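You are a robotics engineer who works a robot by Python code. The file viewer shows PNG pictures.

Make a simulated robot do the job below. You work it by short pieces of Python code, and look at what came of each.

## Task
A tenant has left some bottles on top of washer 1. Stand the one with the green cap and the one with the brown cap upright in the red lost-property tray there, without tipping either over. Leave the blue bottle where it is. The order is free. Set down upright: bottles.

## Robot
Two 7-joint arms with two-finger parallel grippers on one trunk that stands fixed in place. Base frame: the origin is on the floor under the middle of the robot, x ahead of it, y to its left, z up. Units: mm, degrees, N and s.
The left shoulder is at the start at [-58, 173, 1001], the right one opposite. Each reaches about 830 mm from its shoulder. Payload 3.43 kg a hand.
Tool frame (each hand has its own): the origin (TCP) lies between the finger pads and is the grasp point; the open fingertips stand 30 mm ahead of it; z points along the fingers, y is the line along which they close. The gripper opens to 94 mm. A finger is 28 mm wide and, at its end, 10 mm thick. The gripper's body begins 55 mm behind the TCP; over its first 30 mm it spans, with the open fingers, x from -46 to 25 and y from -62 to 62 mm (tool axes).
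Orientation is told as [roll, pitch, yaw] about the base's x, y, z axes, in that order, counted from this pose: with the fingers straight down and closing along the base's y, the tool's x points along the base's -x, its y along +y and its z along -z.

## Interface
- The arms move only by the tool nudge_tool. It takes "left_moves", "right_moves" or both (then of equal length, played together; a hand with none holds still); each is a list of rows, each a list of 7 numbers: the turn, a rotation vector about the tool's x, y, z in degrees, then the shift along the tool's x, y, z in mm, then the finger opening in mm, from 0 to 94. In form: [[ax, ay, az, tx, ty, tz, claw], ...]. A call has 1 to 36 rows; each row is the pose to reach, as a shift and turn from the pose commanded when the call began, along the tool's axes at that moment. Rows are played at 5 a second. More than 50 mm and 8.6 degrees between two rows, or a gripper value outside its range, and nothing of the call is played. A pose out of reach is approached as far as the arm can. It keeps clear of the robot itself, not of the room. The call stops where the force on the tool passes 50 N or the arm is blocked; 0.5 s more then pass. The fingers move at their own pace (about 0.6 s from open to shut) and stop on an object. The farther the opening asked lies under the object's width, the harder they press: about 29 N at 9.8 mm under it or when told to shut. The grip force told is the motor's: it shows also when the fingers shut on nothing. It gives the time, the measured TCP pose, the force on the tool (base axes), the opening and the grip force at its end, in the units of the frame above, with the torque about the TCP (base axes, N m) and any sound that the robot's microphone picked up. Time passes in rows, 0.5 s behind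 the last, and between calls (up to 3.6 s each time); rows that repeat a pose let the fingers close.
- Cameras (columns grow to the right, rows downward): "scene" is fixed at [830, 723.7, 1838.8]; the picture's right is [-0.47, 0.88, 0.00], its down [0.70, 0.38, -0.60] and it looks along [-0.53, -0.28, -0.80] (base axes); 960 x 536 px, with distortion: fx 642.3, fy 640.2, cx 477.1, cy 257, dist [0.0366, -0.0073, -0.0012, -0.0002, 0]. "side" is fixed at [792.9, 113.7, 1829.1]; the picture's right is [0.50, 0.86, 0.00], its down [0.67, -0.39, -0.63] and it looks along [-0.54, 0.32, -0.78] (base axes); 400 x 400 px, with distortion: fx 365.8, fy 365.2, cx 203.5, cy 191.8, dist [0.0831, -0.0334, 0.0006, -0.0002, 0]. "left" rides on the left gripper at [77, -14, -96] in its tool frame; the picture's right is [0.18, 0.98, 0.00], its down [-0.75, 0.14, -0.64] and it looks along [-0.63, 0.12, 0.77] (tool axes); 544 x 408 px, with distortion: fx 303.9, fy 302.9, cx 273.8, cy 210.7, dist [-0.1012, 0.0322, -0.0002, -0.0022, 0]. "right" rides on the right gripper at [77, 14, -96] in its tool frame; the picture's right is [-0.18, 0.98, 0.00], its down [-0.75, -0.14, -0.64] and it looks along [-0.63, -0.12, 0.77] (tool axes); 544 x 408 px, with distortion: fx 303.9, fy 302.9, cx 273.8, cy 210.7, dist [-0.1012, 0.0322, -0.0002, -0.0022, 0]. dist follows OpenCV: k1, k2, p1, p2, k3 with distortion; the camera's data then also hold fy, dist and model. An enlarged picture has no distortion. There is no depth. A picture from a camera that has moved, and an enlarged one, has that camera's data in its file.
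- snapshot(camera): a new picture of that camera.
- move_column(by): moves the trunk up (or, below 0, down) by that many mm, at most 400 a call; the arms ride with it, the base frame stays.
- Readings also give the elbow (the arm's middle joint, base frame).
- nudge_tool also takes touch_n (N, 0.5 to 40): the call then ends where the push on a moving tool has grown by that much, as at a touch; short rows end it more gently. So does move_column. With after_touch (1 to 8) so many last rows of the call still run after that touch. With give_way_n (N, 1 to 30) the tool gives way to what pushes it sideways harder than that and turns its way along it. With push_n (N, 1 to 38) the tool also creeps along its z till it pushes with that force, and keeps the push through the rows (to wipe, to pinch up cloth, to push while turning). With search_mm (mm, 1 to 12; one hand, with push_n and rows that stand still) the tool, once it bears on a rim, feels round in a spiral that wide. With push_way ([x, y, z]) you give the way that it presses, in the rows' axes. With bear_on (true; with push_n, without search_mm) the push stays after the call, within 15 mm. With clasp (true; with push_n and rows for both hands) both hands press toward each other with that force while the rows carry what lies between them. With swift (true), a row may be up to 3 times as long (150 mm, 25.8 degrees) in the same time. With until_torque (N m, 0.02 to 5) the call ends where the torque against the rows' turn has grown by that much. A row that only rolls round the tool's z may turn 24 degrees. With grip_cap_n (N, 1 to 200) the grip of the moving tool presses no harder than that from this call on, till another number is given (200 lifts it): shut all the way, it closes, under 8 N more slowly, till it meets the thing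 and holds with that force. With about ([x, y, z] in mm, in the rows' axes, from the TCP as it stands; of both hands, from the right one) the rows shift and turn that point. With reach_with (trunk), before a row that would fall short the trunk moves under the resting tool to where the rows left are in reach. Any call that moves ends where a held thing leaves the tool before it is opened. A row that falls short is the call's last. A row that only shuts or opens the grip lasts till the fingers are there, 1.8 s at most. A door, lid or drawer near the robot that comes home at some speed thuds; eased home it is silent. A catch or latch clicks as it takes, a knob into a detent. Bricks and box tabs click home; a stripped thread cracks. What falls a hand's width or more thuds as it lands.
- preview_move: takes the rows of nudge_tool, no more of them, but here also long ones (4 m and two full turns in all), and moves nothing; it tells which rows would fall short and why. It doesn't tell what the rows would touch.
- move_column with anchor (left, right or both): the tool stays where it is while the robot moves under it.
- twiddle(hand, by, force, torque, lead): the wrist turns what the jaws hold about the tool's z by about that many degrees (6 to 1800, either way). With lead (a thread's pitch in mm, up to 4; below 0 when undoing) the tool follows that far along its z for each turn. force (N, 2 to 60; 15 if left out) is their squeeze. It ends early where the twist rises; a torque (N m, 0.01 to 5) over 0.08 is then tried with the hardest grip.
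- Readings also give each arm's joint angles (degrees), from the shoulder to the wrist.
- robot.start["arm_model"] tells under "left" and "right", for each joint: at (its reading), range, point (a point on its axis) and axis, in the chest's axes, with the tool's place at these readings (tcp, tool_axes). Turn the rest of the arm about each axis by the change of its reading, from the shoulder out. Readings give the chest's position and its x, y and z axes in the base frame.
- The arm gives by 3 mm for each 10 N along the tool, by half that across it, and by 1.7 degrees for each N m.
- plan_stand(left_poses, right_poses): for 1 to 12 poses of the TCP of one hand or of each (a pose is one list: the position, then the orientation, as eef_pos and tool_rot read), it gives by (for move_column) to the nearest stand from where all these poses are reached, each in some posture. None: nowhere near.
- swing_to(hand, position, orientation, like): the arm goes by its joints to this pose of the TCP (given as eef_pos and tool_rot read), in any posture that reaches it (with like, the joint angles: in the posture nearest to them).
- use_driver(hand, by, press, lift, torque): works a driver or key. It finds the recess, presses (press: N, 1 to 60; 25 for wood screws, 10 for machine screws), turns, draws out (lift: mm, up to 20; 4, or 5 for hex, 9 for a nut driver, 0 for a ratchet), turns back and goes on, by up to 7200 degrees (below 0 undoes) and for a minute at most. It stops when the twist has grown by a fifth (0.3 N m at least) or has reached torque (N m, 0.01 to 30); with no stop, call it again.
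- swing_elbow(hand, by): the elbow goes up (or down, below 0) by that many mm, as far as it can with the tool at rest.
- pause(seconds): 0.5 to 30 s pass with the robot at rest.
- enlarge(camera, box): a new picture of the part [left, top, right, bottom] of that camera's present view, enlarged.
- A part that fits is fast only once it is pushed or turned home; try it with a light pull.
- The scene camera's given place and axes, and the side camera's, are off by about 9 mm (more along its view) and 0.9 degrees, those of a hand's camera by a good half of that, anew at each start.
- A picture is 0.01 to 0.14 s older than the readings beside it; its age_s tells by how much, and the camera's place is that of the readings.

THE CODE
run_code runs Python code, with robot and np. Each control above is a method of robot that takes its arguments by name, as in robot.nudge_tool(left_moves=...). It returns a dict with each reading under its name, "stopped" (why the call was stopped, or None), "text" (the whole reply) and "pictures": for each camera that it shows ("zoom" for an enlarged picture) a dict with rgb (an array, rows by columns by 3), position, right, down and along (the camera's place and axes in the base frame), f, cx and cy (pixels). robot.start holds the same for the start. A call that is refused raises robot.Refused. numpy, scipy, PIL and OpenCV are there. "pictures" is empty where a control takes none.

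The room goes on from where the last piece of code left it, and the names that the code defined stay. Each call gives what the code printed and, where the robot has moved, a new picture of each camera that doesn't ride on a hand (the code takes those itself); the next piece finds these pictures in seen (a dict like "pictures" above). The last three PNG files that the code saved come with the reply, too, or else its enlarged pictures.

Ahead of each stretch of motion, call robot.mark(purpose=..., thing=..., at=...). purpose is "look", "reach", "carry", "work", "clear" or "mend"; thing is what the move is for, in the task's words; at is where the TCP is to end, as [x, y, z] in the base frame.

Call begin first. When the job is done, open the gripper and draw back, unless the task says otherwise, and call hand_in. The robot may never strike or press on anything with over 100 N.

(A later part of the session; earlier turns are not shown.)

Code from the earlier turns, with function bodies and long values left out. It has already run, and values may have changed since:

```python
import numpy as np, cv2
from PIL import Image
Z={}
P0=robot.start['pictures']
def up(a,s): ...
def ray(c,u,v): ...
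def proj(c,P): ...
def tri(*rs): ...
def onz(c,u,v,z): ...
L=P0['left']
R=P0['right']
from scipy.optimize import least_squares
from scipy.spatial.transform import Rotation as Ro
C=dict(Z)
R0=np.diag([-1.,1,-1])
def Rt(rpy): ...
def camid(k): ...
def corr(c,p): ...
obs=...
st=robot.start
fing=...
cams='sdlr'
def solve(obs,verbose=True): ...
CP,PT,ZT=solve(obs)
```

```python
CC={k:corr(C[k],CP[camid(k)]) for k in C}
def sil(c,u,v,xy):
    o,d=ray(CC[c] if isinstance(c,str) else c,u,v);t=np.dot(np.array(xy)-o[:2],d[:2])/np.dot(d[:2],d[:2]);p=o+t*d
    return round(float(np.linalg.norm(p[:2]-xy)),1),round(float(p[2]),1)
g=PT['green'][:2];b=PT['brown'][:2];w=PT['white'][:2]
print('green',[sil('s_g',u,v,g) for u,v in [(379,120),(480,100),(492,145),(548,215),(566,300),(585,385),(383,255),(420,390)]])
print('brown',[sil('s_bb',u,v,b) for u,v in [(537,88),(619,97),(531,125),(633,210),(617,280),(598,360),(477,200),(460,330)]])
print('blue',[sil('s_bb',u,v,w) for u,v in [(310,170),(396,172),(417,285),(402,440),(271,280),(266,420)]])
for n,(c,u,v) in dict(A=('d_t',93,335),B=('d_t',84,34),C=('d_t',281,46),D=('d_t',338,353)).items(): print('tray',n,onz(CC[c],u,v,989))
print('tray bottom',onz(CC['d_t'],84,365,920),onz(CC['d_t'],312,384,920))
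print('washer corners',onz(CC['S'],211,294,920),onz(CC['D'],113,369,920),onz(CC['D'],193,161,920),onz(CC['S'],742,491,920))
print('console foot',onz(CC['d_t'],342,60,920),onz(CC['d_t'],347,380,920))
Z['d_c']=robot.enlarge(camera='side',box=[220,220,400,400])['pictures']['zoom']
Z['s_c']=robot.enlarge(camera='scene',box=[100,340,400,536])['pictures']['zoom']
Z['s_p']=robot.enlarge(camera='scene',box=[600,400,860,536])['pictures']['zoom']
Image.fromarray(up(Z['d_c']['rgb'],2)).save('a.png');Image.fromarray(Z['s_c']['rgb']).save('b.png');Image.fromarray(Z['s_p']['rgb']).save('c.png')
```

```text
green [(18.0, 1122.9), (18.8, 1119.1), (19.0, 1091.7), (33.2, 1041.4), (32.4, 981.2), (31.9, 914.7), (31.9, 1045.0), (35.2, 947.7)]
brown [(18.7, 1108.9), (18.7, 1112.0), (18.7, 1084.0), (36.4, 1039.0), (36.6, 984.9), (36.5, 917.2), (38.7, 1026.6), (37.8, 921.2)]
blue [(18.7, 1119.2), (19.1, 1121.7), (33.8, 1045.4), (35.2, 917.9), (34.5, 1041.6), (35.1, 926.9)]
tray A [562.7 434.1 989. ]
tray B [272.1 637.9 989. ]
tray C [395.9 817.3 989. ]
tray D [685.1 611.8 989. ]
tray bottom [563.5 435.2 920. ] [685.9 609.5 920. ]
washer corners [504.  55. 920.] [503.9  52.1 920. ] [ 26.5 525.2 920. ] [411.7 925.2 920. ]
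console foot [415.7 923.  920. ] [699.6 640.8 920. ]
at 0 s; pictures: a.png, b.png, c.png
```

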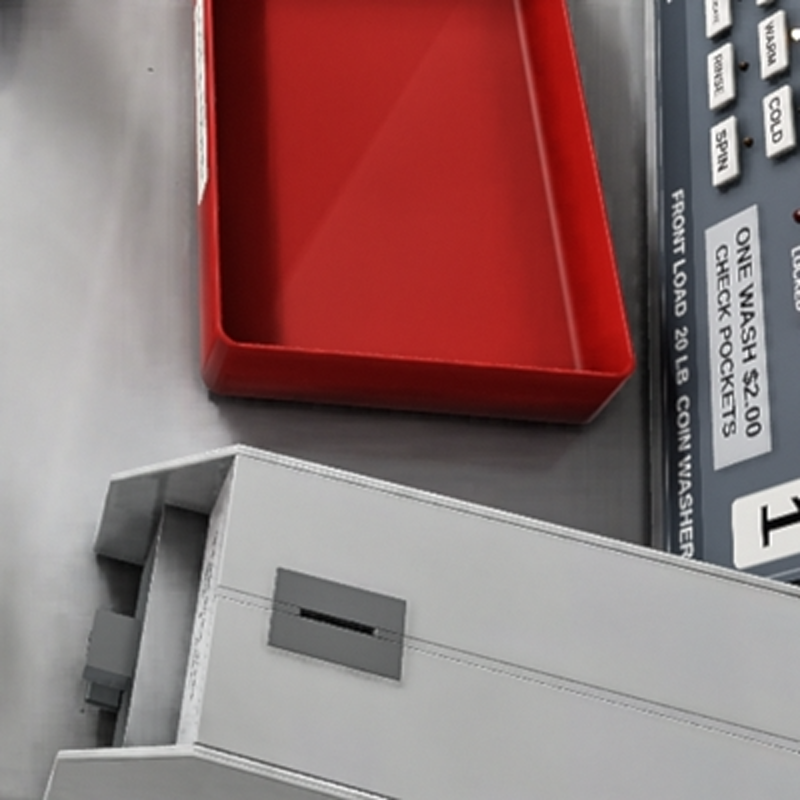

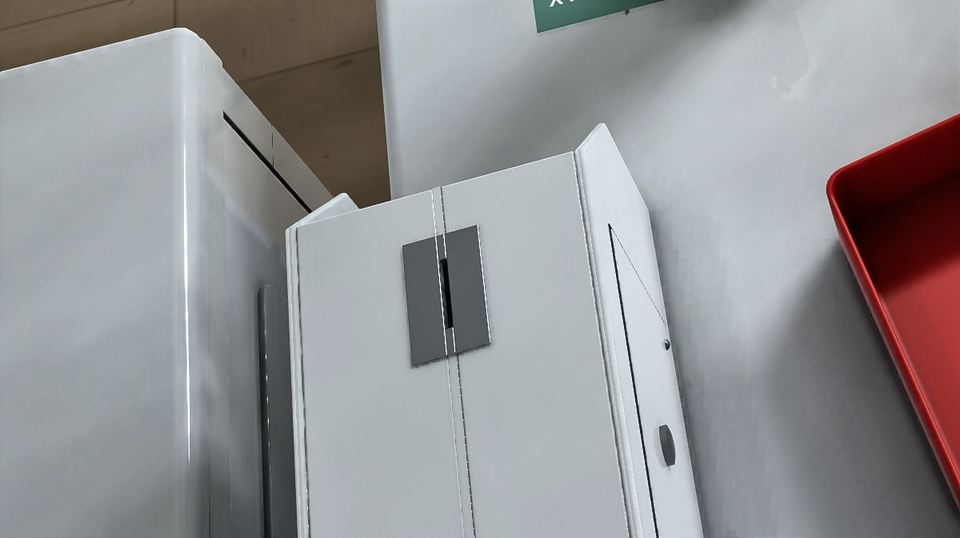

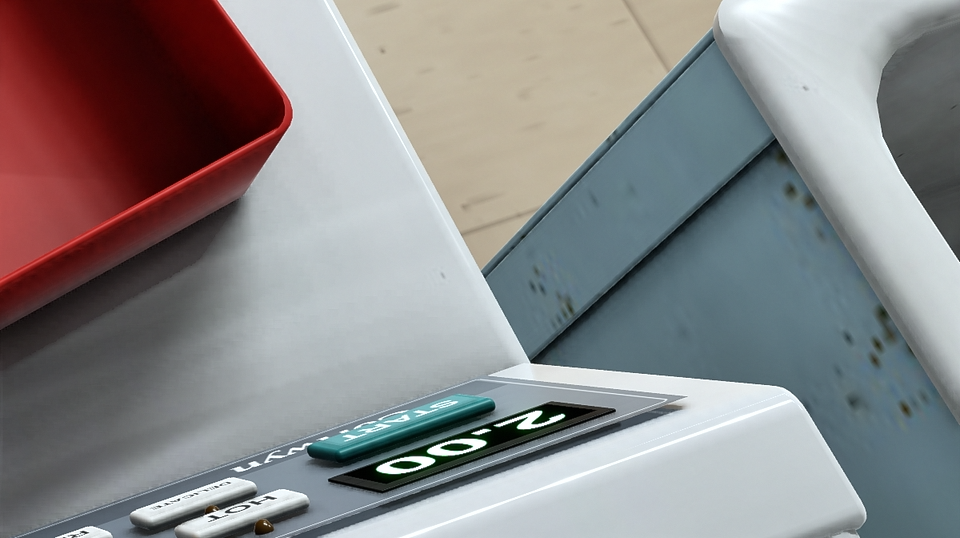

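```python
for k in ('d_c','s_c','s_p'): C[k]=Z[k];CC[k]=corr(C[k],CP[camid(k)])
print('coin box',tri(ray(CC['d_c'],119,223),ray(CC['s_c'],577,150)),tri(ray(CC['d_c'],56,239),ray(CC['s_c'],603,123)),tri(ray(CC['d_c'],97,372),ray(CC['s_c'],290,227)))
from scipy.interpolate import CubicSpline, PchipInterpolator
from scipy.spatial.transform import Slerp
AM=st['arm_model']['left']
def fk(q,rd=st):
    Rm=np.eye(3);t=np.zeros(3);pts=[];axs=[]
    for i in range(7):
        a=np.array(AM['axis'][i]);a/=np.linalg.norm(a);p=np.array(AM['point'][i])
        pts.append(Rm@p+t);axs.append(Rm@a)
        Ri=Ro.from_rotvec(a*np.radians(q[i]-AM['at'][i])).as_matrix()
        t=t+Rm@(p-Ri@p);Rm=Rm@Ri
    Cx=np.array(rd['chest axes']).T;c0=np.array(rd['chest position'])
    return Cx@(Rm@AM['tcp']+t)+c0,Cx@Rm@np.array(AM['tool_axes']).T,np.array(pts)@Cx.T+c0,np.array(axs)@Cx.T
print(fk(AM['at'])[:3])
def ik(q,p,Rm):
    q=np.array(q,float);rg=np.array(AM['range'])
    for it in range(60):
        P,Rc,pts,axs=fk(q)
        e=np.r_[(p-P)/300,Ro.from_matrix(Rm@Rc.T).as_rotvec()]
        if np.linalg.norm(e)<1e-3:break
        J=np.vstack([np.cross(axs,P-pts).T/300,axs.T])
        dq=J.T@np.linalg.solve(J@J.T+1e-3*np.eye(6),e)
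        q=np.clip(q+np.degrees(dq)*min(1,.05/max(abs(dq))),rg[:,0],rg[:,1])
    return q,np.linalg.norm(e)
def ori(yaw,dip): return Rt([0,-(90-dip),yaw])
def grasp(xy,z,yaw,dip=30,back=10): return np.array([xy[0],xy[1],z])-back*ori(yaw,dip)[:,2]
TA=np.array([563,434.]);tu=np.array([-.818,.575]);tv=np.array([.571,.821])
gp=TA+100*tu+90*tv;bp=TA+278*tu+92*tv
print(gp,bp)
poses=[list(grasp(g,1028,22))+[0,-60,22],list(grasp(gp,1125,42))+[0,-60,42],list(grasp(gp,1030,42))+[0,-60,42],list(grasp(b,1020,42,back=90))+[0,-60,42],list(grasp(b,1020,42))+[0,-60,42],list(grasp(bp,1120,20))+[0,-60,20],list(grasp(bp,1022,20))+[0,-60,20]]
print(np.round(poses))
print(robot.plan_stand(left_poses=[[float(x) for x in p] for p in poses])['text'])
def path(wps,n,ease=True):
    # wps rows: x,y,z,yaw,dip ; smooth curve through them, eased at both ends
    W=np.array(wps,float);wt=np.array([1,1,1,4,4])
    s=np.r_[0,np.cumsum(np.linalg.norm(np.diff(W,axis=0)*wt,axis=1))]
    f=PchipInterpolator(s,W);ss=np.linspace(0,s[-1],600);D=f(ss)
    al=np.r_[0,np.cumsum(np.linalg.norm(np.diff(D,axis=0)*wt,axis=1))]
    t=(np.arange(n)+.5)/n;v=np.minimum(1,np.minimum(t,1-t)/.25) if ease else np.ones(n)
    v=np.sin(v*np.pi/2)
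    return f(np.interp(np.cumsum(v)/v.sum()*al[-1],al,ss))
def rows(Pth,p0,Rm0,claw):
    claw=np.broadcast_to(claw,len(Pth));out=[]
    for r,c in zip(Pth,claw):
        out.append([float(x) for x in np.r_[Ro.from_matrix(Rm0.T@ori(r[3],r[4])).as_rotvec(degrees=True),Rm0.T@(r[:3]-p0),c]])
    return out
p0=np.array(st['left_eef_pos']);Rm0=Rt(st['left_tool_rot'])
P1=path([[*p0,0,90],[*grasp(g,1028,22,back=80),22,30]],14)
r=robot.preview_move(left_moves=rows(P1,p0,Rm0,94));print(r)
q=AM['at']
for x in P1:
    q,e=ik(q,x[:3],ori(*x[3:]));print(x.round(),q.round(),round(e,3),fk(q)[2][[3,5]].round().tolist())
```

```text
coin box (array([ 636.7,  368.6, 1101.3]), [0.6, 0.6]) (array([ 600.8,  333.8, 1024.8]), [0.7, 0.7]) (array([ 723.4,  281.5, 1101.7]), [0.6, 0.6])
(array([ 230.09663,  280.75598, 1252.00315]), array([[-1.00004824e+00, -4.96850000e-04,  3.95800000e-04],
       [-4.97900000e-04,  9.99999940e-01,  2.89800000e-05],
       [-3.95800000e-04,  4.33500000e-05, -1.00004830e+00]]), array([[ -80.59709,  119.306  ,  853.62425],
       [ -59.14968,  173.506  , 1000.565  ],
       [ -61.60558,  196.5028 , 1094.5047 ],
       [ -31.88312,  249.70232, 1314.7184 ],
       [  42.80957,  265.01516, 1381.92985],
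       [ 230.01308,  280.75004, 1456.9654 ],
       [ 230.10658,  280.75208, 1387.0181 ]]))
[532.59 565.39] [388.128 669.382]
[[ 417.  284. 1033.    0.  -60.   22.]
 [ 526.  560. 1130.    0.  -60.   42.]
 [ 526.  560. 1035.    0.  -60.   42.]
 [  84.  494. 1065.    0.  -60.   42.]
 [ 136.  540. 1025.    0.  -60.   42.]
 [ 380.  666. 1125.    0.  -60.   20.]
 [ 380.  666. 1027.    0.  -60.   20.]]
by: 0.0
{'stopped': None, 'text': 'every row is in reach', 'every row is in reach': '', 'pictures': {}}
[ 233.  280. 1249.    0.   89.] [ 33. -12.  35.  70. -14. 110.  -5.] 0.0 [[-34.0, 248.0, 1315.0], [229.0, 280.0, 1454.0]]
[ 240.  279. 1239.    2.   86.] [ 33. -14.  33.  75. -13. 104.  -4.] 0.0 [[-45.0, 243.0, 1317.0], [224.0, 279.0, 1444.0]]
[ 250.  278. 1225.    3.   81.] [ 32. -17.  31.  81. -11.  95.  -4.] 0.001 [[-58.0, 235.0, 1319.0], [218.0, 276.0, 1427.0]]
[ 262.  276. 1209.    5.   76.] [ 32. -20.  29.  87.  -9.  86.  -2.] 0.0 [[-72.0, 227.0, 1320.0], [211.0, 271.0, 1407.0]]
[ 273.  274. 1193.    7.   70.] [ 32. -22.  28.  94.  -9.  76.  -1.] 0.0 [[-84.0, 220.0, 1321.0], [205.0, 266.0, 1386.0]]
[ 284.  273. 1177.    9.   65.] [ 32. -25.  28. 100.  -8.  67.   1.] 0.0 [[-94.0, 213.0, 1321.0], [199.0, 259.0, 1363.0]]
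[ 296.  271. 1160.   11.   60.] [ 33. -26.  28. 106.  -9.  57.   4.] 0.0 [[-101.0, 207.0, 1321.0], [195.0, 251.0, 1338.0]]
[ 307.  269. 1144.   13.   55.] [ 34. -28.  29. 112. -10.  47.   7.] 0.0 [[-105.0, 199.0, 1321.0], [192.0, 243.0, 1312.0]]
[ 318.  267. 1128.   15.   50.] [ 37. -29.  31. 118. -12.  36.  11.] 0.0 [[-105.0, 190.0, 1321.0], [190.0, 233.0, 1284.0]]
[ 329.  266. 1112.   17.   44.] [ 42. -30.  36. 123. -14.  25.  17.] 0.001 [[-99.0, 176.0, 1322.0], [189.0, 224.0, 1255.0]]
[ 341.  264. 1096.   19.   39.] [ 51. -31.  43. 128. -16.  14.  22.] 0.0 [[-87.0, 153.0, 1323.0], [190.0, 213.0, 1225.0]]
[ 351.  262. 1082.   20.   34.] [ 61. -34.  50. 131. -16.   4.  27.] 0.001 [[-69.0, 123.0, 1321.0], [192.0, 204.0, 1197.0]]
[ 358.  261. 1072.   22.   31.] [ 68. -37.  56. 134. -14.  -3.  29.] 0.001 [[-52.0, 100.0, 1316.0], [195.0, 197.0, 1178.0]]
[ 360.  261. 1068.   22.   30.] [ 71. -38.  58. 134. -13.  -6.  29.] 0.0 [[-46.0, 91.0, 1314.0], [196.0, 195.0, 1170.0]]
at 0 s; pictures: scene, side
```

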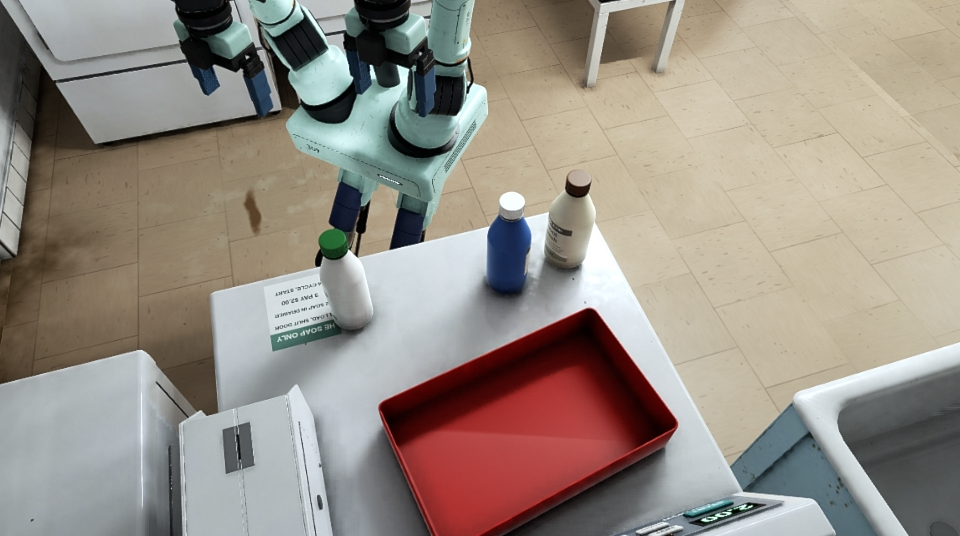

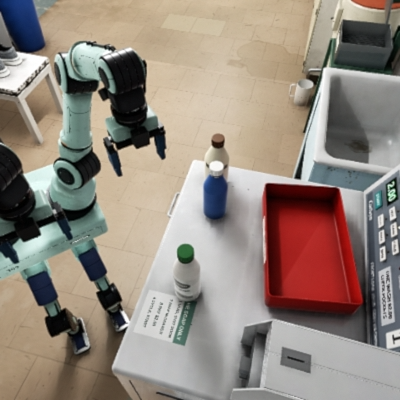

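```python
def W(xy,z,yaw,dip=30,back=10): return [*grasp(xy,z,yaw,dip,back),yaw,dip]
def bottle_pts(xy,top,R,sh):
    zs=np.arange(920,top+1,5.);rr=np.interp(zs,[920,sh,top-28,top],[R,R,19,19]);a=np.linspace(0,2*np.pi,36,endpoint=False)
    return np.array([[xy[0]+r*np.cos(t),xy[1]+r*np.sin(t),z] for z,r in zip(zs,rr) for t in a])
BL=bottle_pts(w,1120,35,1048);BR=bottle_pts(b,1110,37.5,1040);GR=bottle_pts(g,1120,33,1048);GR2=bottle_pts(gp,1120,33,1048)+[0,0,3]
def boxd(Q,lo,hi): return np.linalg.norm(np.maximum(0,np.maximum(np.array(lo)-Q,Q-np.array(hi))),axis=1).min()
def segd(Q,a,b_):
    t=np.clip((Q-a)@(b_-a)/np.dot(b_-a,b_-a),0,1);return np.linalg.norm(Q-a-t[:,None]*(b_-a),axis=1).min()
def clear(x,q,B):
    Q=(B-x[:3])@ori(*x[3:]);pts=fk(q)[2]
    d=dict(f=min(boxd(Q,[-14,47,-55],[14,62,30]),boxd(Q,[-14,-62,-55],[14,-47,30])),b=min(boxd(Q,[-46,-66,-85],[25,66,-55]),boxd(Q,[-58,-66,-125],[30,66,-85])),
      c=boxd(Q,[25,-40,-125],[100,15,-80]),w=segd(Q,np.array([0,0,-150.]),np.array([0,0,-205.]))-55,a=segd(B,pts[4],pts[5])-55)
    k=min(d,key=d.get);return k+str(int(d[k]))
def plan(yg,ygp,yb,ybp):
    return [('reach',[[*p0,0,90],W(g,1028,yg,back=85)],8,[GR,BL]),('in',[W(g,1028,yg,back=85),W(g,1028,yg)],2,[GR,BL]),
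    ('carry',[W(g,1028,yg),W(g+[3,10],1095,yg),W(g+[25,70],1128,yg+5),W(gp-[15,40],1128,ygp-2),W(gp,1095,ygp),W(gp,1031,ygp)],10,[BL]),
    ('over',[W(gp,1031,ygp),W(gp,1045,ygp,back=85),[370,510,1185,36,34],[230,505,1205,32,38],[100,515,1170,yb,36],W(b,1035,yb,back=80)],12,[GR2,BL,BR]),
    ('in',[W(b,1035,yb,back=80),W(b,1020,yb)],3,[BR,BL]),
    ('carry',[W(b,1020,yb),W(b+[5,6],1090,yb),W(b+[50,45],1122,yb-2),W(bp-[35,10],1122,ybp),W(bp,1090,ybp),W(bp,1023,ybp)],10,[BL,GR2]),
    ('out',[W(bp,1023,ybp),W(bp,1060,ybp,back=110)],4,[BL])]
pl=plan(18,40,30,18)
q=AM['at']
for name,wps,n,Bs in pl:
    print(name)
    PP=path(wps,n*4,False)
    for i,x in enumerate(PP):
        q,e=ik(q,x[:3],ori(*x[3:]))
        if i%4==3: print(' ',x.round(),q.round(),round(e,3),fk(q)[2][3].round().tolist(),[clear(x,q,B) for B in Bs])
allw=np.array([x for s in pl for x in s[1][1:]])
print(len(allw),robot.preview_move(left_moves=rows(allw,p0,Rm0,94))['text'])
```

```text
reach
  [ 246.  279. 1230.    2.   83.] [ 32. -16.  32.  79. -11.  98.  -4.] 0.0 [-54.0, 237.0, 1319.0] ['f169', 'f143']
  [ 262.  277. 1207.    4.   75.] [ 32. -20.  28.  88.  -9.  85.  -4.] 0.0 [-75.0, 226.0, 1320.0] ['f143', 'f134']
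  [ 277.  275. 1185.    7.   68.] [ 31. -24.  27.  97.  -8.  71.  -2.] 0.0 [-92.0, 217.0, 1320.0] ['f119', 'f130']
  [ 293.  272. 1162.    9.   60.] [ 32. -27.  26. 106.  -8.  57.   1.] 0.0 [-104.0, 208.0, 1320.0] ['f96', 'f132']
  [ 308.  270. 1139.   11.   53.] [ 33. -28.  27. 115.  -9.  42.   4.] 0.0 [-110.0, 199.0, 1320.0] ['f78', 'f136']
  [ 324.  268. 1116.   13.   45.] [ 37. -29.  31. 123. -11.  27.  10.] 0.0 [-107.0, 186.0, 1321.0] ['f63', 'f137']
  [ 339.  266. 1093.   16.   38.] [ 47. -31.  39. 130. -13.  11.  16.] 0.0 [-92.0, 162.0, 1323.0] ['f47', 'f140']
  [ 355.  264. 1070.   18.   30.] [ 63. -34.  52. 135. -11.  -7.  20.] 0.0 [-60.0, 123.0, 1321.0] ['f33', 'b142']
in
  [ 385.  274. 1052.   18.   30.] [ 76. -30.  62. 132. -10. -11.  19.] 0.0 [-17.0, 130.0, 1319.0] ['f15', 'b139']
  [ 416.  284. 1033.   18.   30.] [ 91. -28.  75. 127.  -8. -14.  18.] 0.0 [23.0, 139.0, 1313.0] ['f14', 'b138']
carry
  [ 418.  288. 1078.   18.   30.] [ 80. -26.  65. 122. -11.  -4.  18.] 0.0 [-3.0, 149.0, 1319.0] ['b143']
  [ 425.  309. 1116.   19.   30.] [ 75. -24.  60. 115. -12.   3.  17.] 0.001 [-12.0, 167.0, 1321.0] ['b137']
  [ 439.  347. 1132.   22.   30.] [ 82. -21.  63. 108. -13.   7.  17.] 0.0 [4.0, 181.0, 1319.0] ['b121']
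  [ 455.  387. 1133.   26.   30.] [ 95. -19.  72. 102. -14.   9.  18.] 0.0 [29.0, 196.0, 1312.0] ['b107']
  [ 472.  426. 1133.   30.   30.] [113. -18.  86.  94. -14.  11.  18.] 0.0 [55.0, 210.0, 1302.0] ['b100']
  [ 488.  466. 1133.   34.   30.] [129. -20.  99.  86.  -3.  14.  10.] 0.088 [83.0, 214.0, 1289.0] ['b104']
  [ 505.  506. 1133.   37.   30.] [129. -27.  96.  79.  30.  18. -13.] 0.45 [106.0, 181.0, 1280.0] ['w114']
  [ 521.  545. 1121.   39.   30.] [129. -32.  93.  75.  49.  22. -27.] 0.738 [119.0, 161.0, 1271.0] ['w111']
  [ 526.  560. 1082.   40.   30.] [129. -35.  93.  80.  67.  20. -42.] 0.86 [127.0, 147.0, 1265.0] ['w92']
  [ 526.  560. 1036.   40.   30.] [129. -41.  91.  86.  92.  21. -63.] 0.914 [139.0, 125.0, 1253.0] ['w79']
over
  [ 498.  529. 1066.   40.   30.] [129. -38.  89.  88.  80.  18. -54.] 0.6 [132.0, 138.0, 1260.0] ['f14', 'w71', 'w188']
  [ 464.  516. 1101.   40.   30.] [129. -31.  86.  90.  60.  15. -40.] 0.267 [113.0, 171.0, 1276.0] ['f45', 'w68', 'b176']
  [ 431.  513. 1139.   39.   31.] [125. -26.  76.  90.  45.  19. -30.] 0.0 [89.0, 189.0, 1289.0] ['f65', 'c58', 'b158']
  [ 394.  511. 1173.   37.   33.] [113. -25.  61.  91.  43.  27. -32.] 0.0 [61.0, 181.0, 1302.0] ['f102', 'c37', 'b151']
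  [ 347.  509. 1191.   35.   35.] [100. -26.  45.  95.  45.  33. -39.] 0.0 [33.0, 170.0, 1312.0] ['f146', 'c35', 'c125']
  [ 298.  507. 1200.   34.   37.] [ 92. -29.  32.  99.  48.  40. -46.] 0.0 [10.0, 156.0, 1317.0] ['f190', 'c64', 'c104']
  [ 247.  505. 1205.   32.   38.] [ 87. -31.  20. 102.  50.  46. -53.] 0.0 [-8.0, 144.0, 1320.0] ['f237', 'f60', 'f93']
  [ 196.  506. 1203.   31.   38.] [ 83. -33.   9. 107.  52.  51. -61.] 0.0 [-26.0, 135.0, 1321.0] ['f282', 'f53', 'f66']
  [ 147.  511. 1193.   31.   37.] [ 79. -34.  -1. 111.  53.  55. -70.] 0.001 [-41.0, 132.0, 1322.0] ['f326', 'f54', 'f53']
  [ 101.  515. 1171.   30.   36.] [ 76. -34. -11. 116.  56.  57. -81.] 0.0 [-55.0, 134.0, 1323.0] ['f366', 'f77', 'f47']
  [  86.  514. 1124.   30.   33.] [ 72. -34. -17. 126.  64.  52. -95.] 0.0 [-69.0, 141.0, 1323.0] ['f371', 'f77', 'f39']
  [  82.  512. 1075.   30.   30.] [  66.  -31.  -23.  135.   75.   48. -113.] 0.0 [-80.0, 162.0, 1324.0] ['f369', 'f69', 'f32']
in
  [ 100.  522. 1058.   30.   30.] [  64.  -27.  -21.  135.   81.   45. -118.] 0.001 [-76.0, 183.0, 1324.0] ['f15', 'f49']
  [ 117.  532. 1042.   30.   30.] [  62.  -23.  -20.  134.   87.   43. -123.] 0.0 [-69.0, 205.0, 1323.0] ['f9', 'f32']
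  [ 135.  542. 1025.   30.   30.] [  60.  -19.  -19.  134.   94.   41. -128.] 0.0 [-60.0, 227.0, 1320.0] ['f9', 'f19']
carry
  [ 136.  544. 1069.   30.   30.] [  61.  -24.  -17.  129.   83.   40. -114.] 0.0 [-69.0, 202.0, 1324.0] ['f23', 'f309']
  [ 147.  556. 1108.   30.   30.] [  63.  -25.  -14.  122.   74.   41. -101.] 0.001 [-66.0, 197.0, 1324.0] ['f32', 'f301']
  [ 177.  582. 1126.   28.   30.] [ 63. -19. -11. 113.  71.  41. -95.] 0.001 [-52.0, 222.0, 1321.0] ['f40', 'f274']
  [ 214.  604. 1127.   26.   30.] [ 62. -13.  -8. 105.  70.  41. -92.] 0.001 [-37.0, 253.0, 1314.0] ['f43', 'f240']
  [ 252.  622. 1127.   23.   30.] [ 61.  -7.  -6.  96.  67.  41. -88.] 0.001 [-20.0, 283.0, 1303.0] ['b44', 'f206']
  [ 291.  638. 1127.   20.   30.] [ 59.  -1.  -4.  87.  63.  42. -84.] 0.001 [-2.0, 312.0, 1289.0] ['b53', 'f171']
  [ 332.  652. 1127.   18.   30.] [ 57.   6.  -2.  77.  58.  42. -78.] 0.001 [18.0, 338.0, 1269.0] ['b67', 'f135']
  [ 370.  664. 1113.   18.   30.] [ 54.  13.  -1.  69.  54.  39. -73.] 0.001 [39.0, 359.0, 1248.0] ['c73', 'f103']
  [ 380.  667. 1072.   18.   30.] [ 55.  16.   1.  72.  59.  35. -80.] 0.001 [46.0, 370.0, 1237.0] ['a59', 'f84']
  [ 380.  667. 1028.   18.   30.] [ 58.  18.   4.  77.  67.  32. -91.] 0.001 [48.0, 380.0, 1227.0] ['a41', 'f81']
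out
  [ 359.  660. 1050.   18.   30.] [ 59.  14.   3.  80.  67.  34. -90.] 0.0 [35.0, 366.0, 1244.0] ['a56']
  [ 339.  653. 1071.   18.   30.] [ 61.   9.   2.  83.  67.  37. -89.] 0.0 [23.0, 351.0, 1259.0] ['b54']
  [ 318.  647. 1093.   18.   30.] [ 62.   5.   1.  85.  66.  40. -88.] 0.0 [12.0, 336.0, 1272.0] ['b51']
  [ 298.  640. 1115.   18.   30.] [ 63.   2.   0.  86.  65.  43. -87.] 0.0 [3.0, 321.0, 1283.0] ['b53']
19 every row is in reach
at 0 s; pictures: scene, side
```

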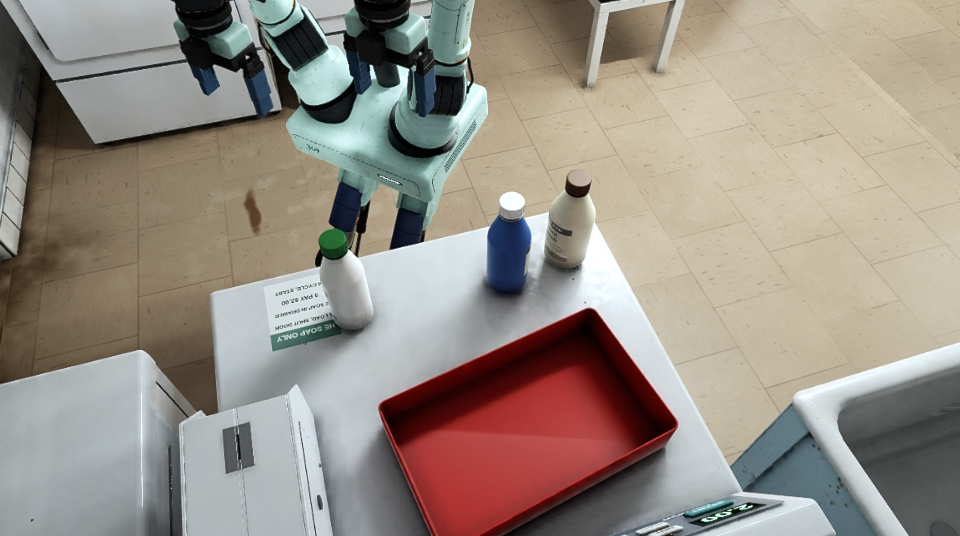

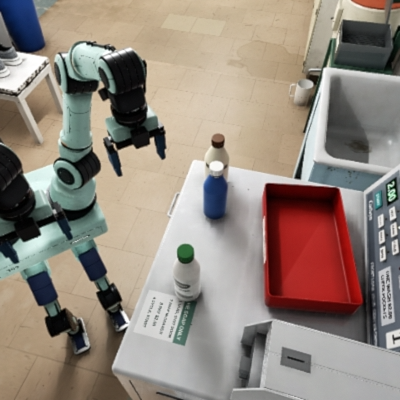

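```python
YG,YGP,YB,YBP=11,35,32,18
pl=plan(YG,YGP,YB,YBP)
allw=np.array([x for s in pl for x in s[1][1:]])
pv=robot.preview_move(left_moves=rows(allw,p0,Rm0,94))['text'];print(pv)
cmd=np.array([*p0,0,90.]);cmdR=Rm0
def show(r):
    print('stopped',r['stopped']);print('\n'.join(l for l in r['text'].split('\n') if not l.startswith('right_') or 'pos' in l))
def go(Pth,claw,**kw):
    global cmd,cmdR,last
    rr=rows(Pth,cmd[:3],cmdR,claw)
    r=robot.nudge_tool(left_moves=rr,**kw);last=r
    cmd=np.array(Pth[-1],float);cmdR=ori(*cmd[3:])
    if r['stopped']:
        cmd[:3]=r['left_eef_pos'];cmdR=Rt(r['left_tool_rot'])
    show(r);print('aim',np.round(Pth[-1],1));return r
if pv=='every row is in reach':
    robot.mark(purpose='reach',thing='bottle with the green cap',at=[float(x) for x in grasp(g,1028,YG)])
    r=go(path([cmd,W(g,1028,YG,back=80)],13),94)
    s1=robot.snapshot(camera='left')['pictures']['left']
    im=up(s1['rgb'],2).copy();c=corr(s1,CP['l'])
    for u,v in proj(c,GR.reshape(-1,36,3)[::4].reshape(-1,3)): cv2.circle(im,(int(2*u),int(2*v)),1,(255,0,0),-1)
    Image.fromarray(im).save('a.png')
```

```text
every row is in reach
stopped None
t: 3.1
left_eef_pos: [357.7, 274.2, 1067.5]
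left_tool_rot: [-0.2, -60.0, 11.4]
left_ft_force: [0.2, -0.6, -0.1]
left_wrist_torque: [-0.01, -0.04, 0.02]
left_finger_gap: 93.9
left_finger_force: 0.0
left_joint angles: [49.5, -25.0, 38.2, 135.3, -9.0, -8.1, 5.6]
left_elbow: [-68.9, 184.2, 1327.0]
right_eef_pos: [295.4, 30.6, 1199.9]
left joints allow a turn about the tool's z of: [270.0, -250.0]
trunk travel left (down, up): [-278.0, 57.0]
chest position: [-88.8, -0.0, 1004.9]
chest axes: [[0.9895, 0.0, -0.1445], [0.0, 1.0, 0.0001], [0.1445, -0.0001, 0.9895]]
aim [ 356.6  273.7 1068.    11.    30. ]
at 3 s; pictures: scene, side, a.png
```

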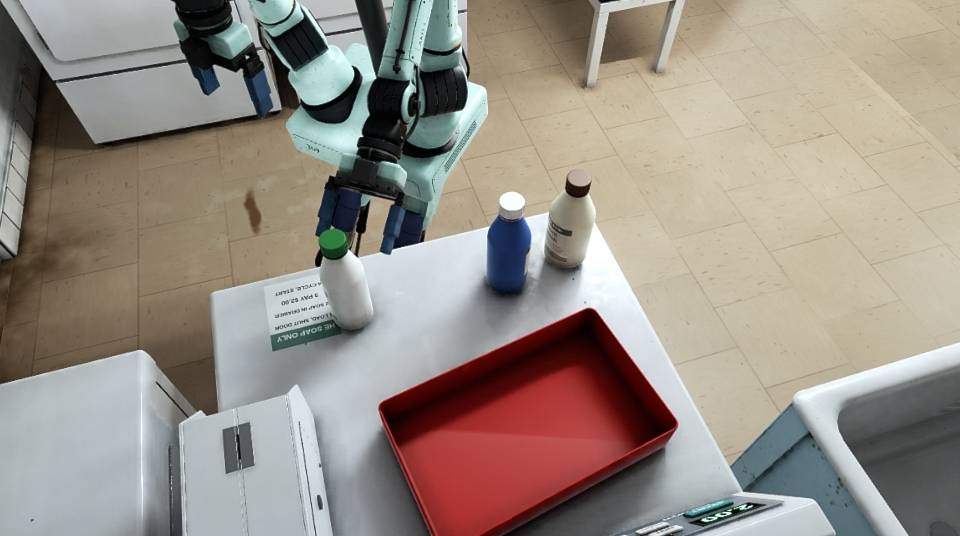

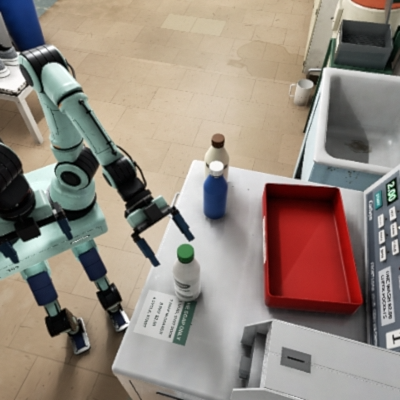

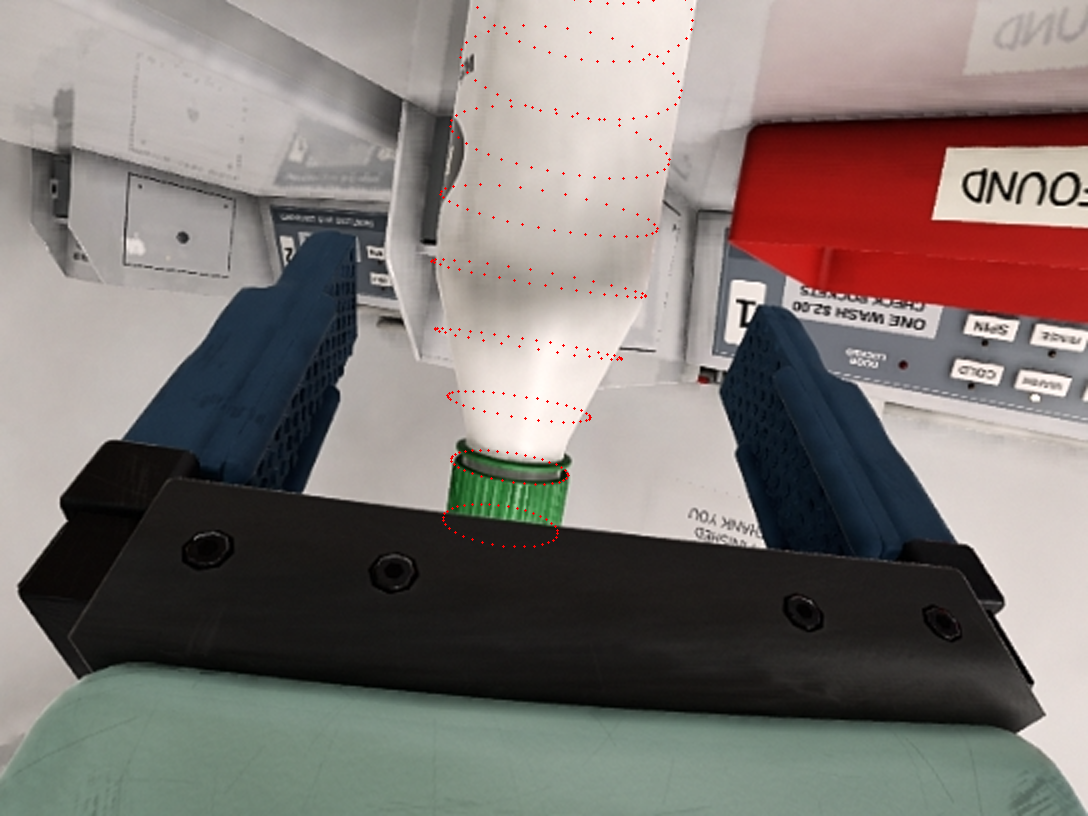

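```python
ZG=1022
Pin=path([cmd,W(g,ZG,YG)],5)
Pin=np.vstack([Pin,Pin[-1],Pin[-1]])
r=go(Pin,[94,94,94,94,88,72,0])
s1=robot.snapshot(camera='left')['pictures']['left']
Image.fromarray(up(s1['rgb'],1.5)).save('a.png')
Image.fromarray(robot.enlarge(camera='scene',box=[270,160,440,340])['pictures']['zoom']['rgb']).save('b.png')
Image.fromarray(up(robot.enlarge(camera='side',box=[115,190,235,310])['pictures']['zoom']['rgb'],2)).save('c.png')
```

```text
stopped None
t: 5.8
left_eef_pos: [416.2, 286.4, 1027.7]
left_tool_rot: [-0.1, -59.9, 11.0]
left_ft_force: [0.2, 0.2, -0.7]
left_mean force: [0.1, -0.9, 0.09]
left_wrist_torque: [0.04, 0.01, 0.03]
left_finger_gap: 67.9
left_finger_force: 28.9
left_joint angles: [82.0, -14.6, 69.9, 128.0, -0.1, -15.2, -4.5]
left_elbow: [10.7, 215.0, 1315.7]
right_eef_pos: [295.4, 30.7, 1199.9]
left joints allow a turn about the tool's z of: [270.0, -220.0]
trunk travel left (down, up): [-278.0, 57.0]
chest position: [-88.7, 0.1, 1004.9]
chest axes: [[0.9895, 0.0, -0.1445], [0.0, 1.0, 0.0], [0.1445, 0.0, 0.9895]]
aim [ 416.1  285.3 1027.    11.    30. ]
at 6 s; pictures: scene, side, a.png, b.png, c.png
```

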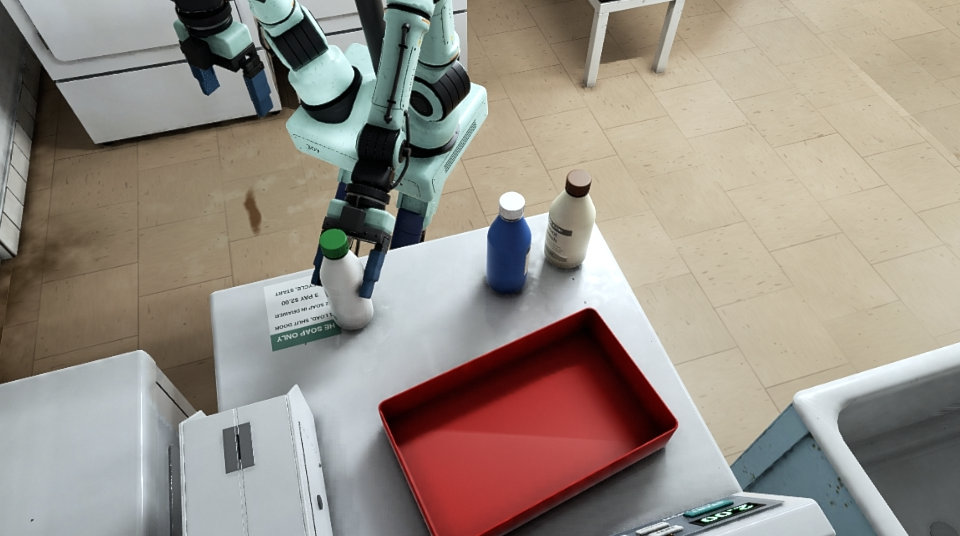

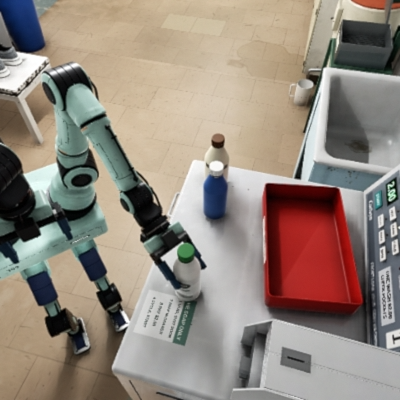

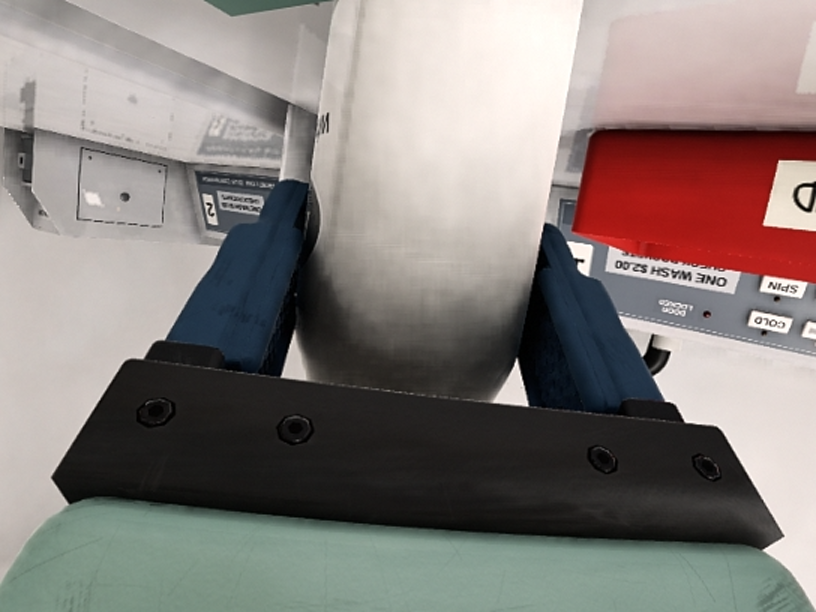

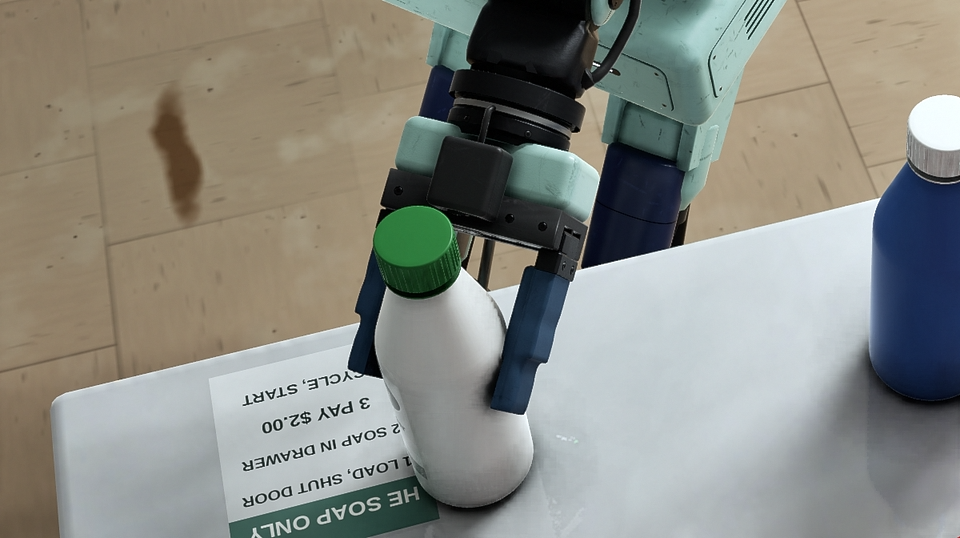

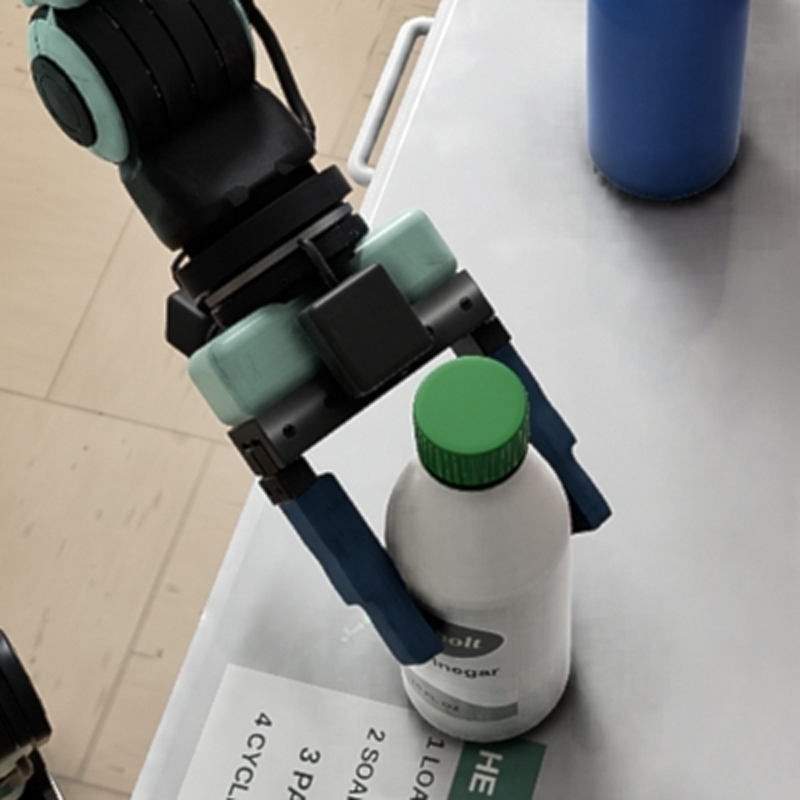

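```python
gp=TA+100*tu+86*tv
Pc=path([cmd,W(g+[3,8],ZG+65,YG),W(g+[25,70],ZG+102,YG+6),W(gp-[14,34],ZG+102,YGP-2),W(gp,ZG+66,YGP),W(gp,ZG+11,YGP)],22)
pv=robot.preview_move(left_moves=rows(Pc,cmd[:3],cmdR,0))['text'];print(pv)
if pv=='every row is in reach':
    robot.mark(purpose='carry',thing='bottle with the green cap',at=[float(x) for x in grasp(gp,ZG+3,YGP)])
    r=go(Pc,0)
    s1=robot.snapshot(camera='left')['pictures']['left']
    Image.fromarray(up(s1['rgb'],1.5)).save('a.png')
    e1=robot.enlarge(camera='scene',box=[380,280,600,510])['pictures']['zoom'];Image.fromarray(e1['rgb']).save('b.png')
    e2=robot.enlarge(camera='side',box=[200,160,360,320])['pictures']['zoom'];Image.fromarray(up(e2['rgb'],2)).save('c.png')
```

```text
every row is in reach
stopped None
t: 12.0
left_eef_pos: [523.2, 557.7, 1036.1]
left_tool_rot: [0.1, -59.9, 34.8]
left_ft_force: [-0.1, -0.5, -4.9]
left_wrist_torque: [-0.02, 0.06, -0.05]
left_finger_gap: 67.9
left_finger_force: 28.9
left_joint angles: [46.6, 25.1, 32.0, 73.9, -86.2, 22.6, 64.4]
left_elbow: [100.5, 370.3, 1206.8]
right_eef_pos: [295.8, 31.1, 1199.8]
left joints allow a turn about the tool's z of: [230.0, -110.0]
trunk travel left (down, up): [-278.0, 57.0]
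chest position: [-88.7, 0.4, 1004.4]
chest axes: [[0.9894, 0.0, -0.1453], [0.0, 1.0, -0.0003], [0.1453, 0.0003, 0.9894]]
aim [ 523.2  557.1 1038.    35.    30. ]
at 12 s; pictures: scene, side, a.png, b.png, c.png
```

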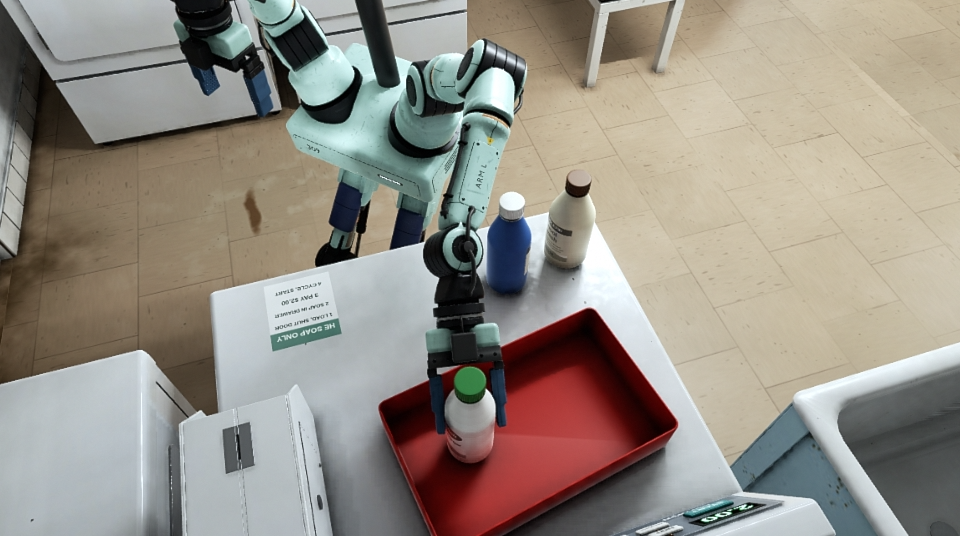

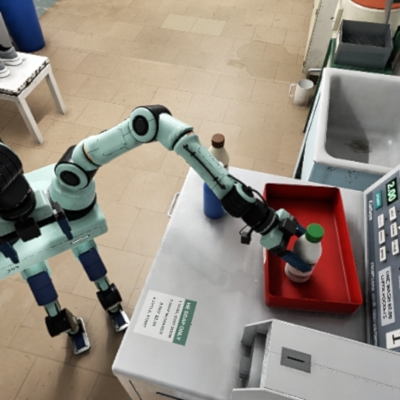

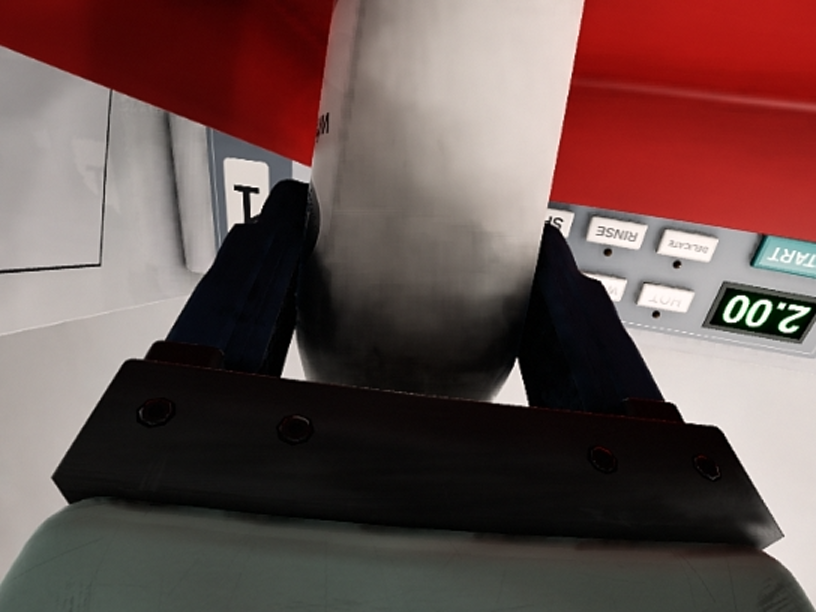

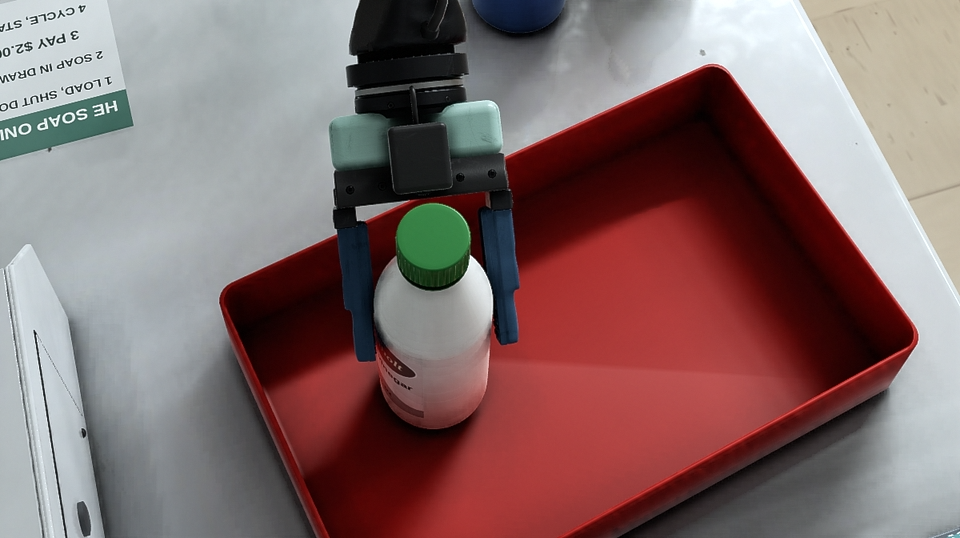

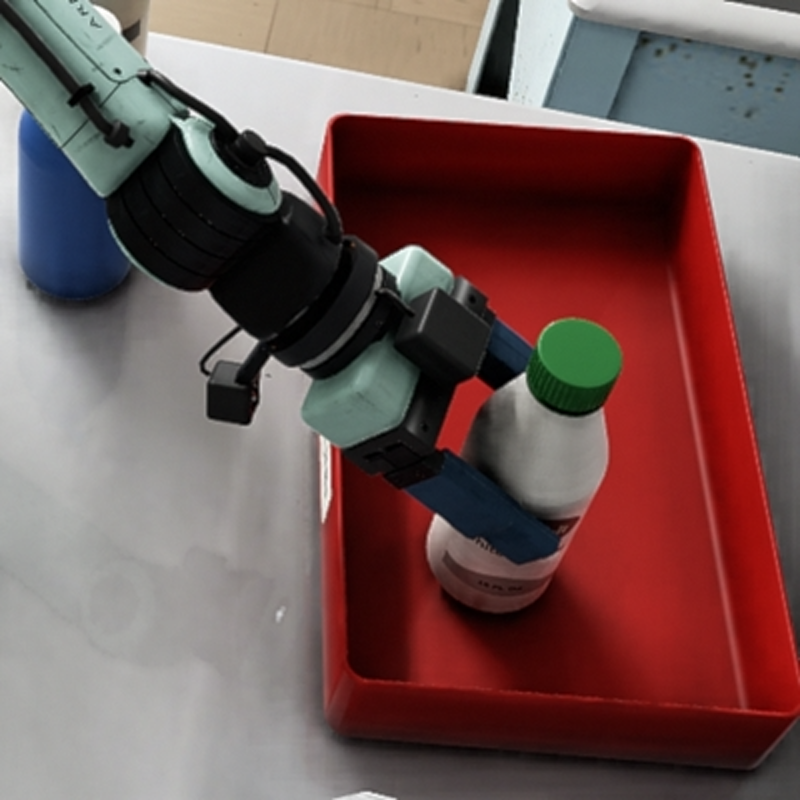

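```python
Pd=np.array([cmd+[0,0,-d,0,0] for d in (2.5,4.5,6,7.2,8.4,9.6,10.8,12,13.2,14.4)])
r=go(Pd,0,touch_n=3.5)
```

```text
stopped stopped in row 8 (left hand): the force on the tool changed by as much as was asked; the commanded pose now lies on the row's line, as far along as the tool got
t: 14.2
left_eef_pos: [522.7, 556.6, 1030.2]
left_tool_rot: [0.0, -60.1, 34.9]
left_ft_force: [0.1, -0.6, -3.5]
left_wrist_torque: [-0.03, 0.03, 0.03]
left_finger_gap: 67.9
left_finger_force: 28.8
left_joint angles: [46.2, 25.2, 30.8, 74.8, -88.8, 21.6, 67.5]
left_elbow: [99.3, 370.0, 1206.2]
right_eef_pos: [295.5, 30.8, 1199.8]
left joints allow a turn about the tool's z of: [240.0, -100.0]
trunk travel left (down, up): [-278.0, 58.0]
chest position: [-87.3, 1.1, 1005.1]
chest axes: [[0.9894, 0.0, -0.145], [0.0, 1.0, -0.0001], [0.145, 0.0001, 0.9894]]
stopped in row 8 (left hand): the force on the tool changed by as much as was asked; the commanded pose now lies on the row's line, as far along as the tool got
aim [ 523.2  557.1 1023.6   35.    30. ]
at 14 s; pictures: scene, side
```

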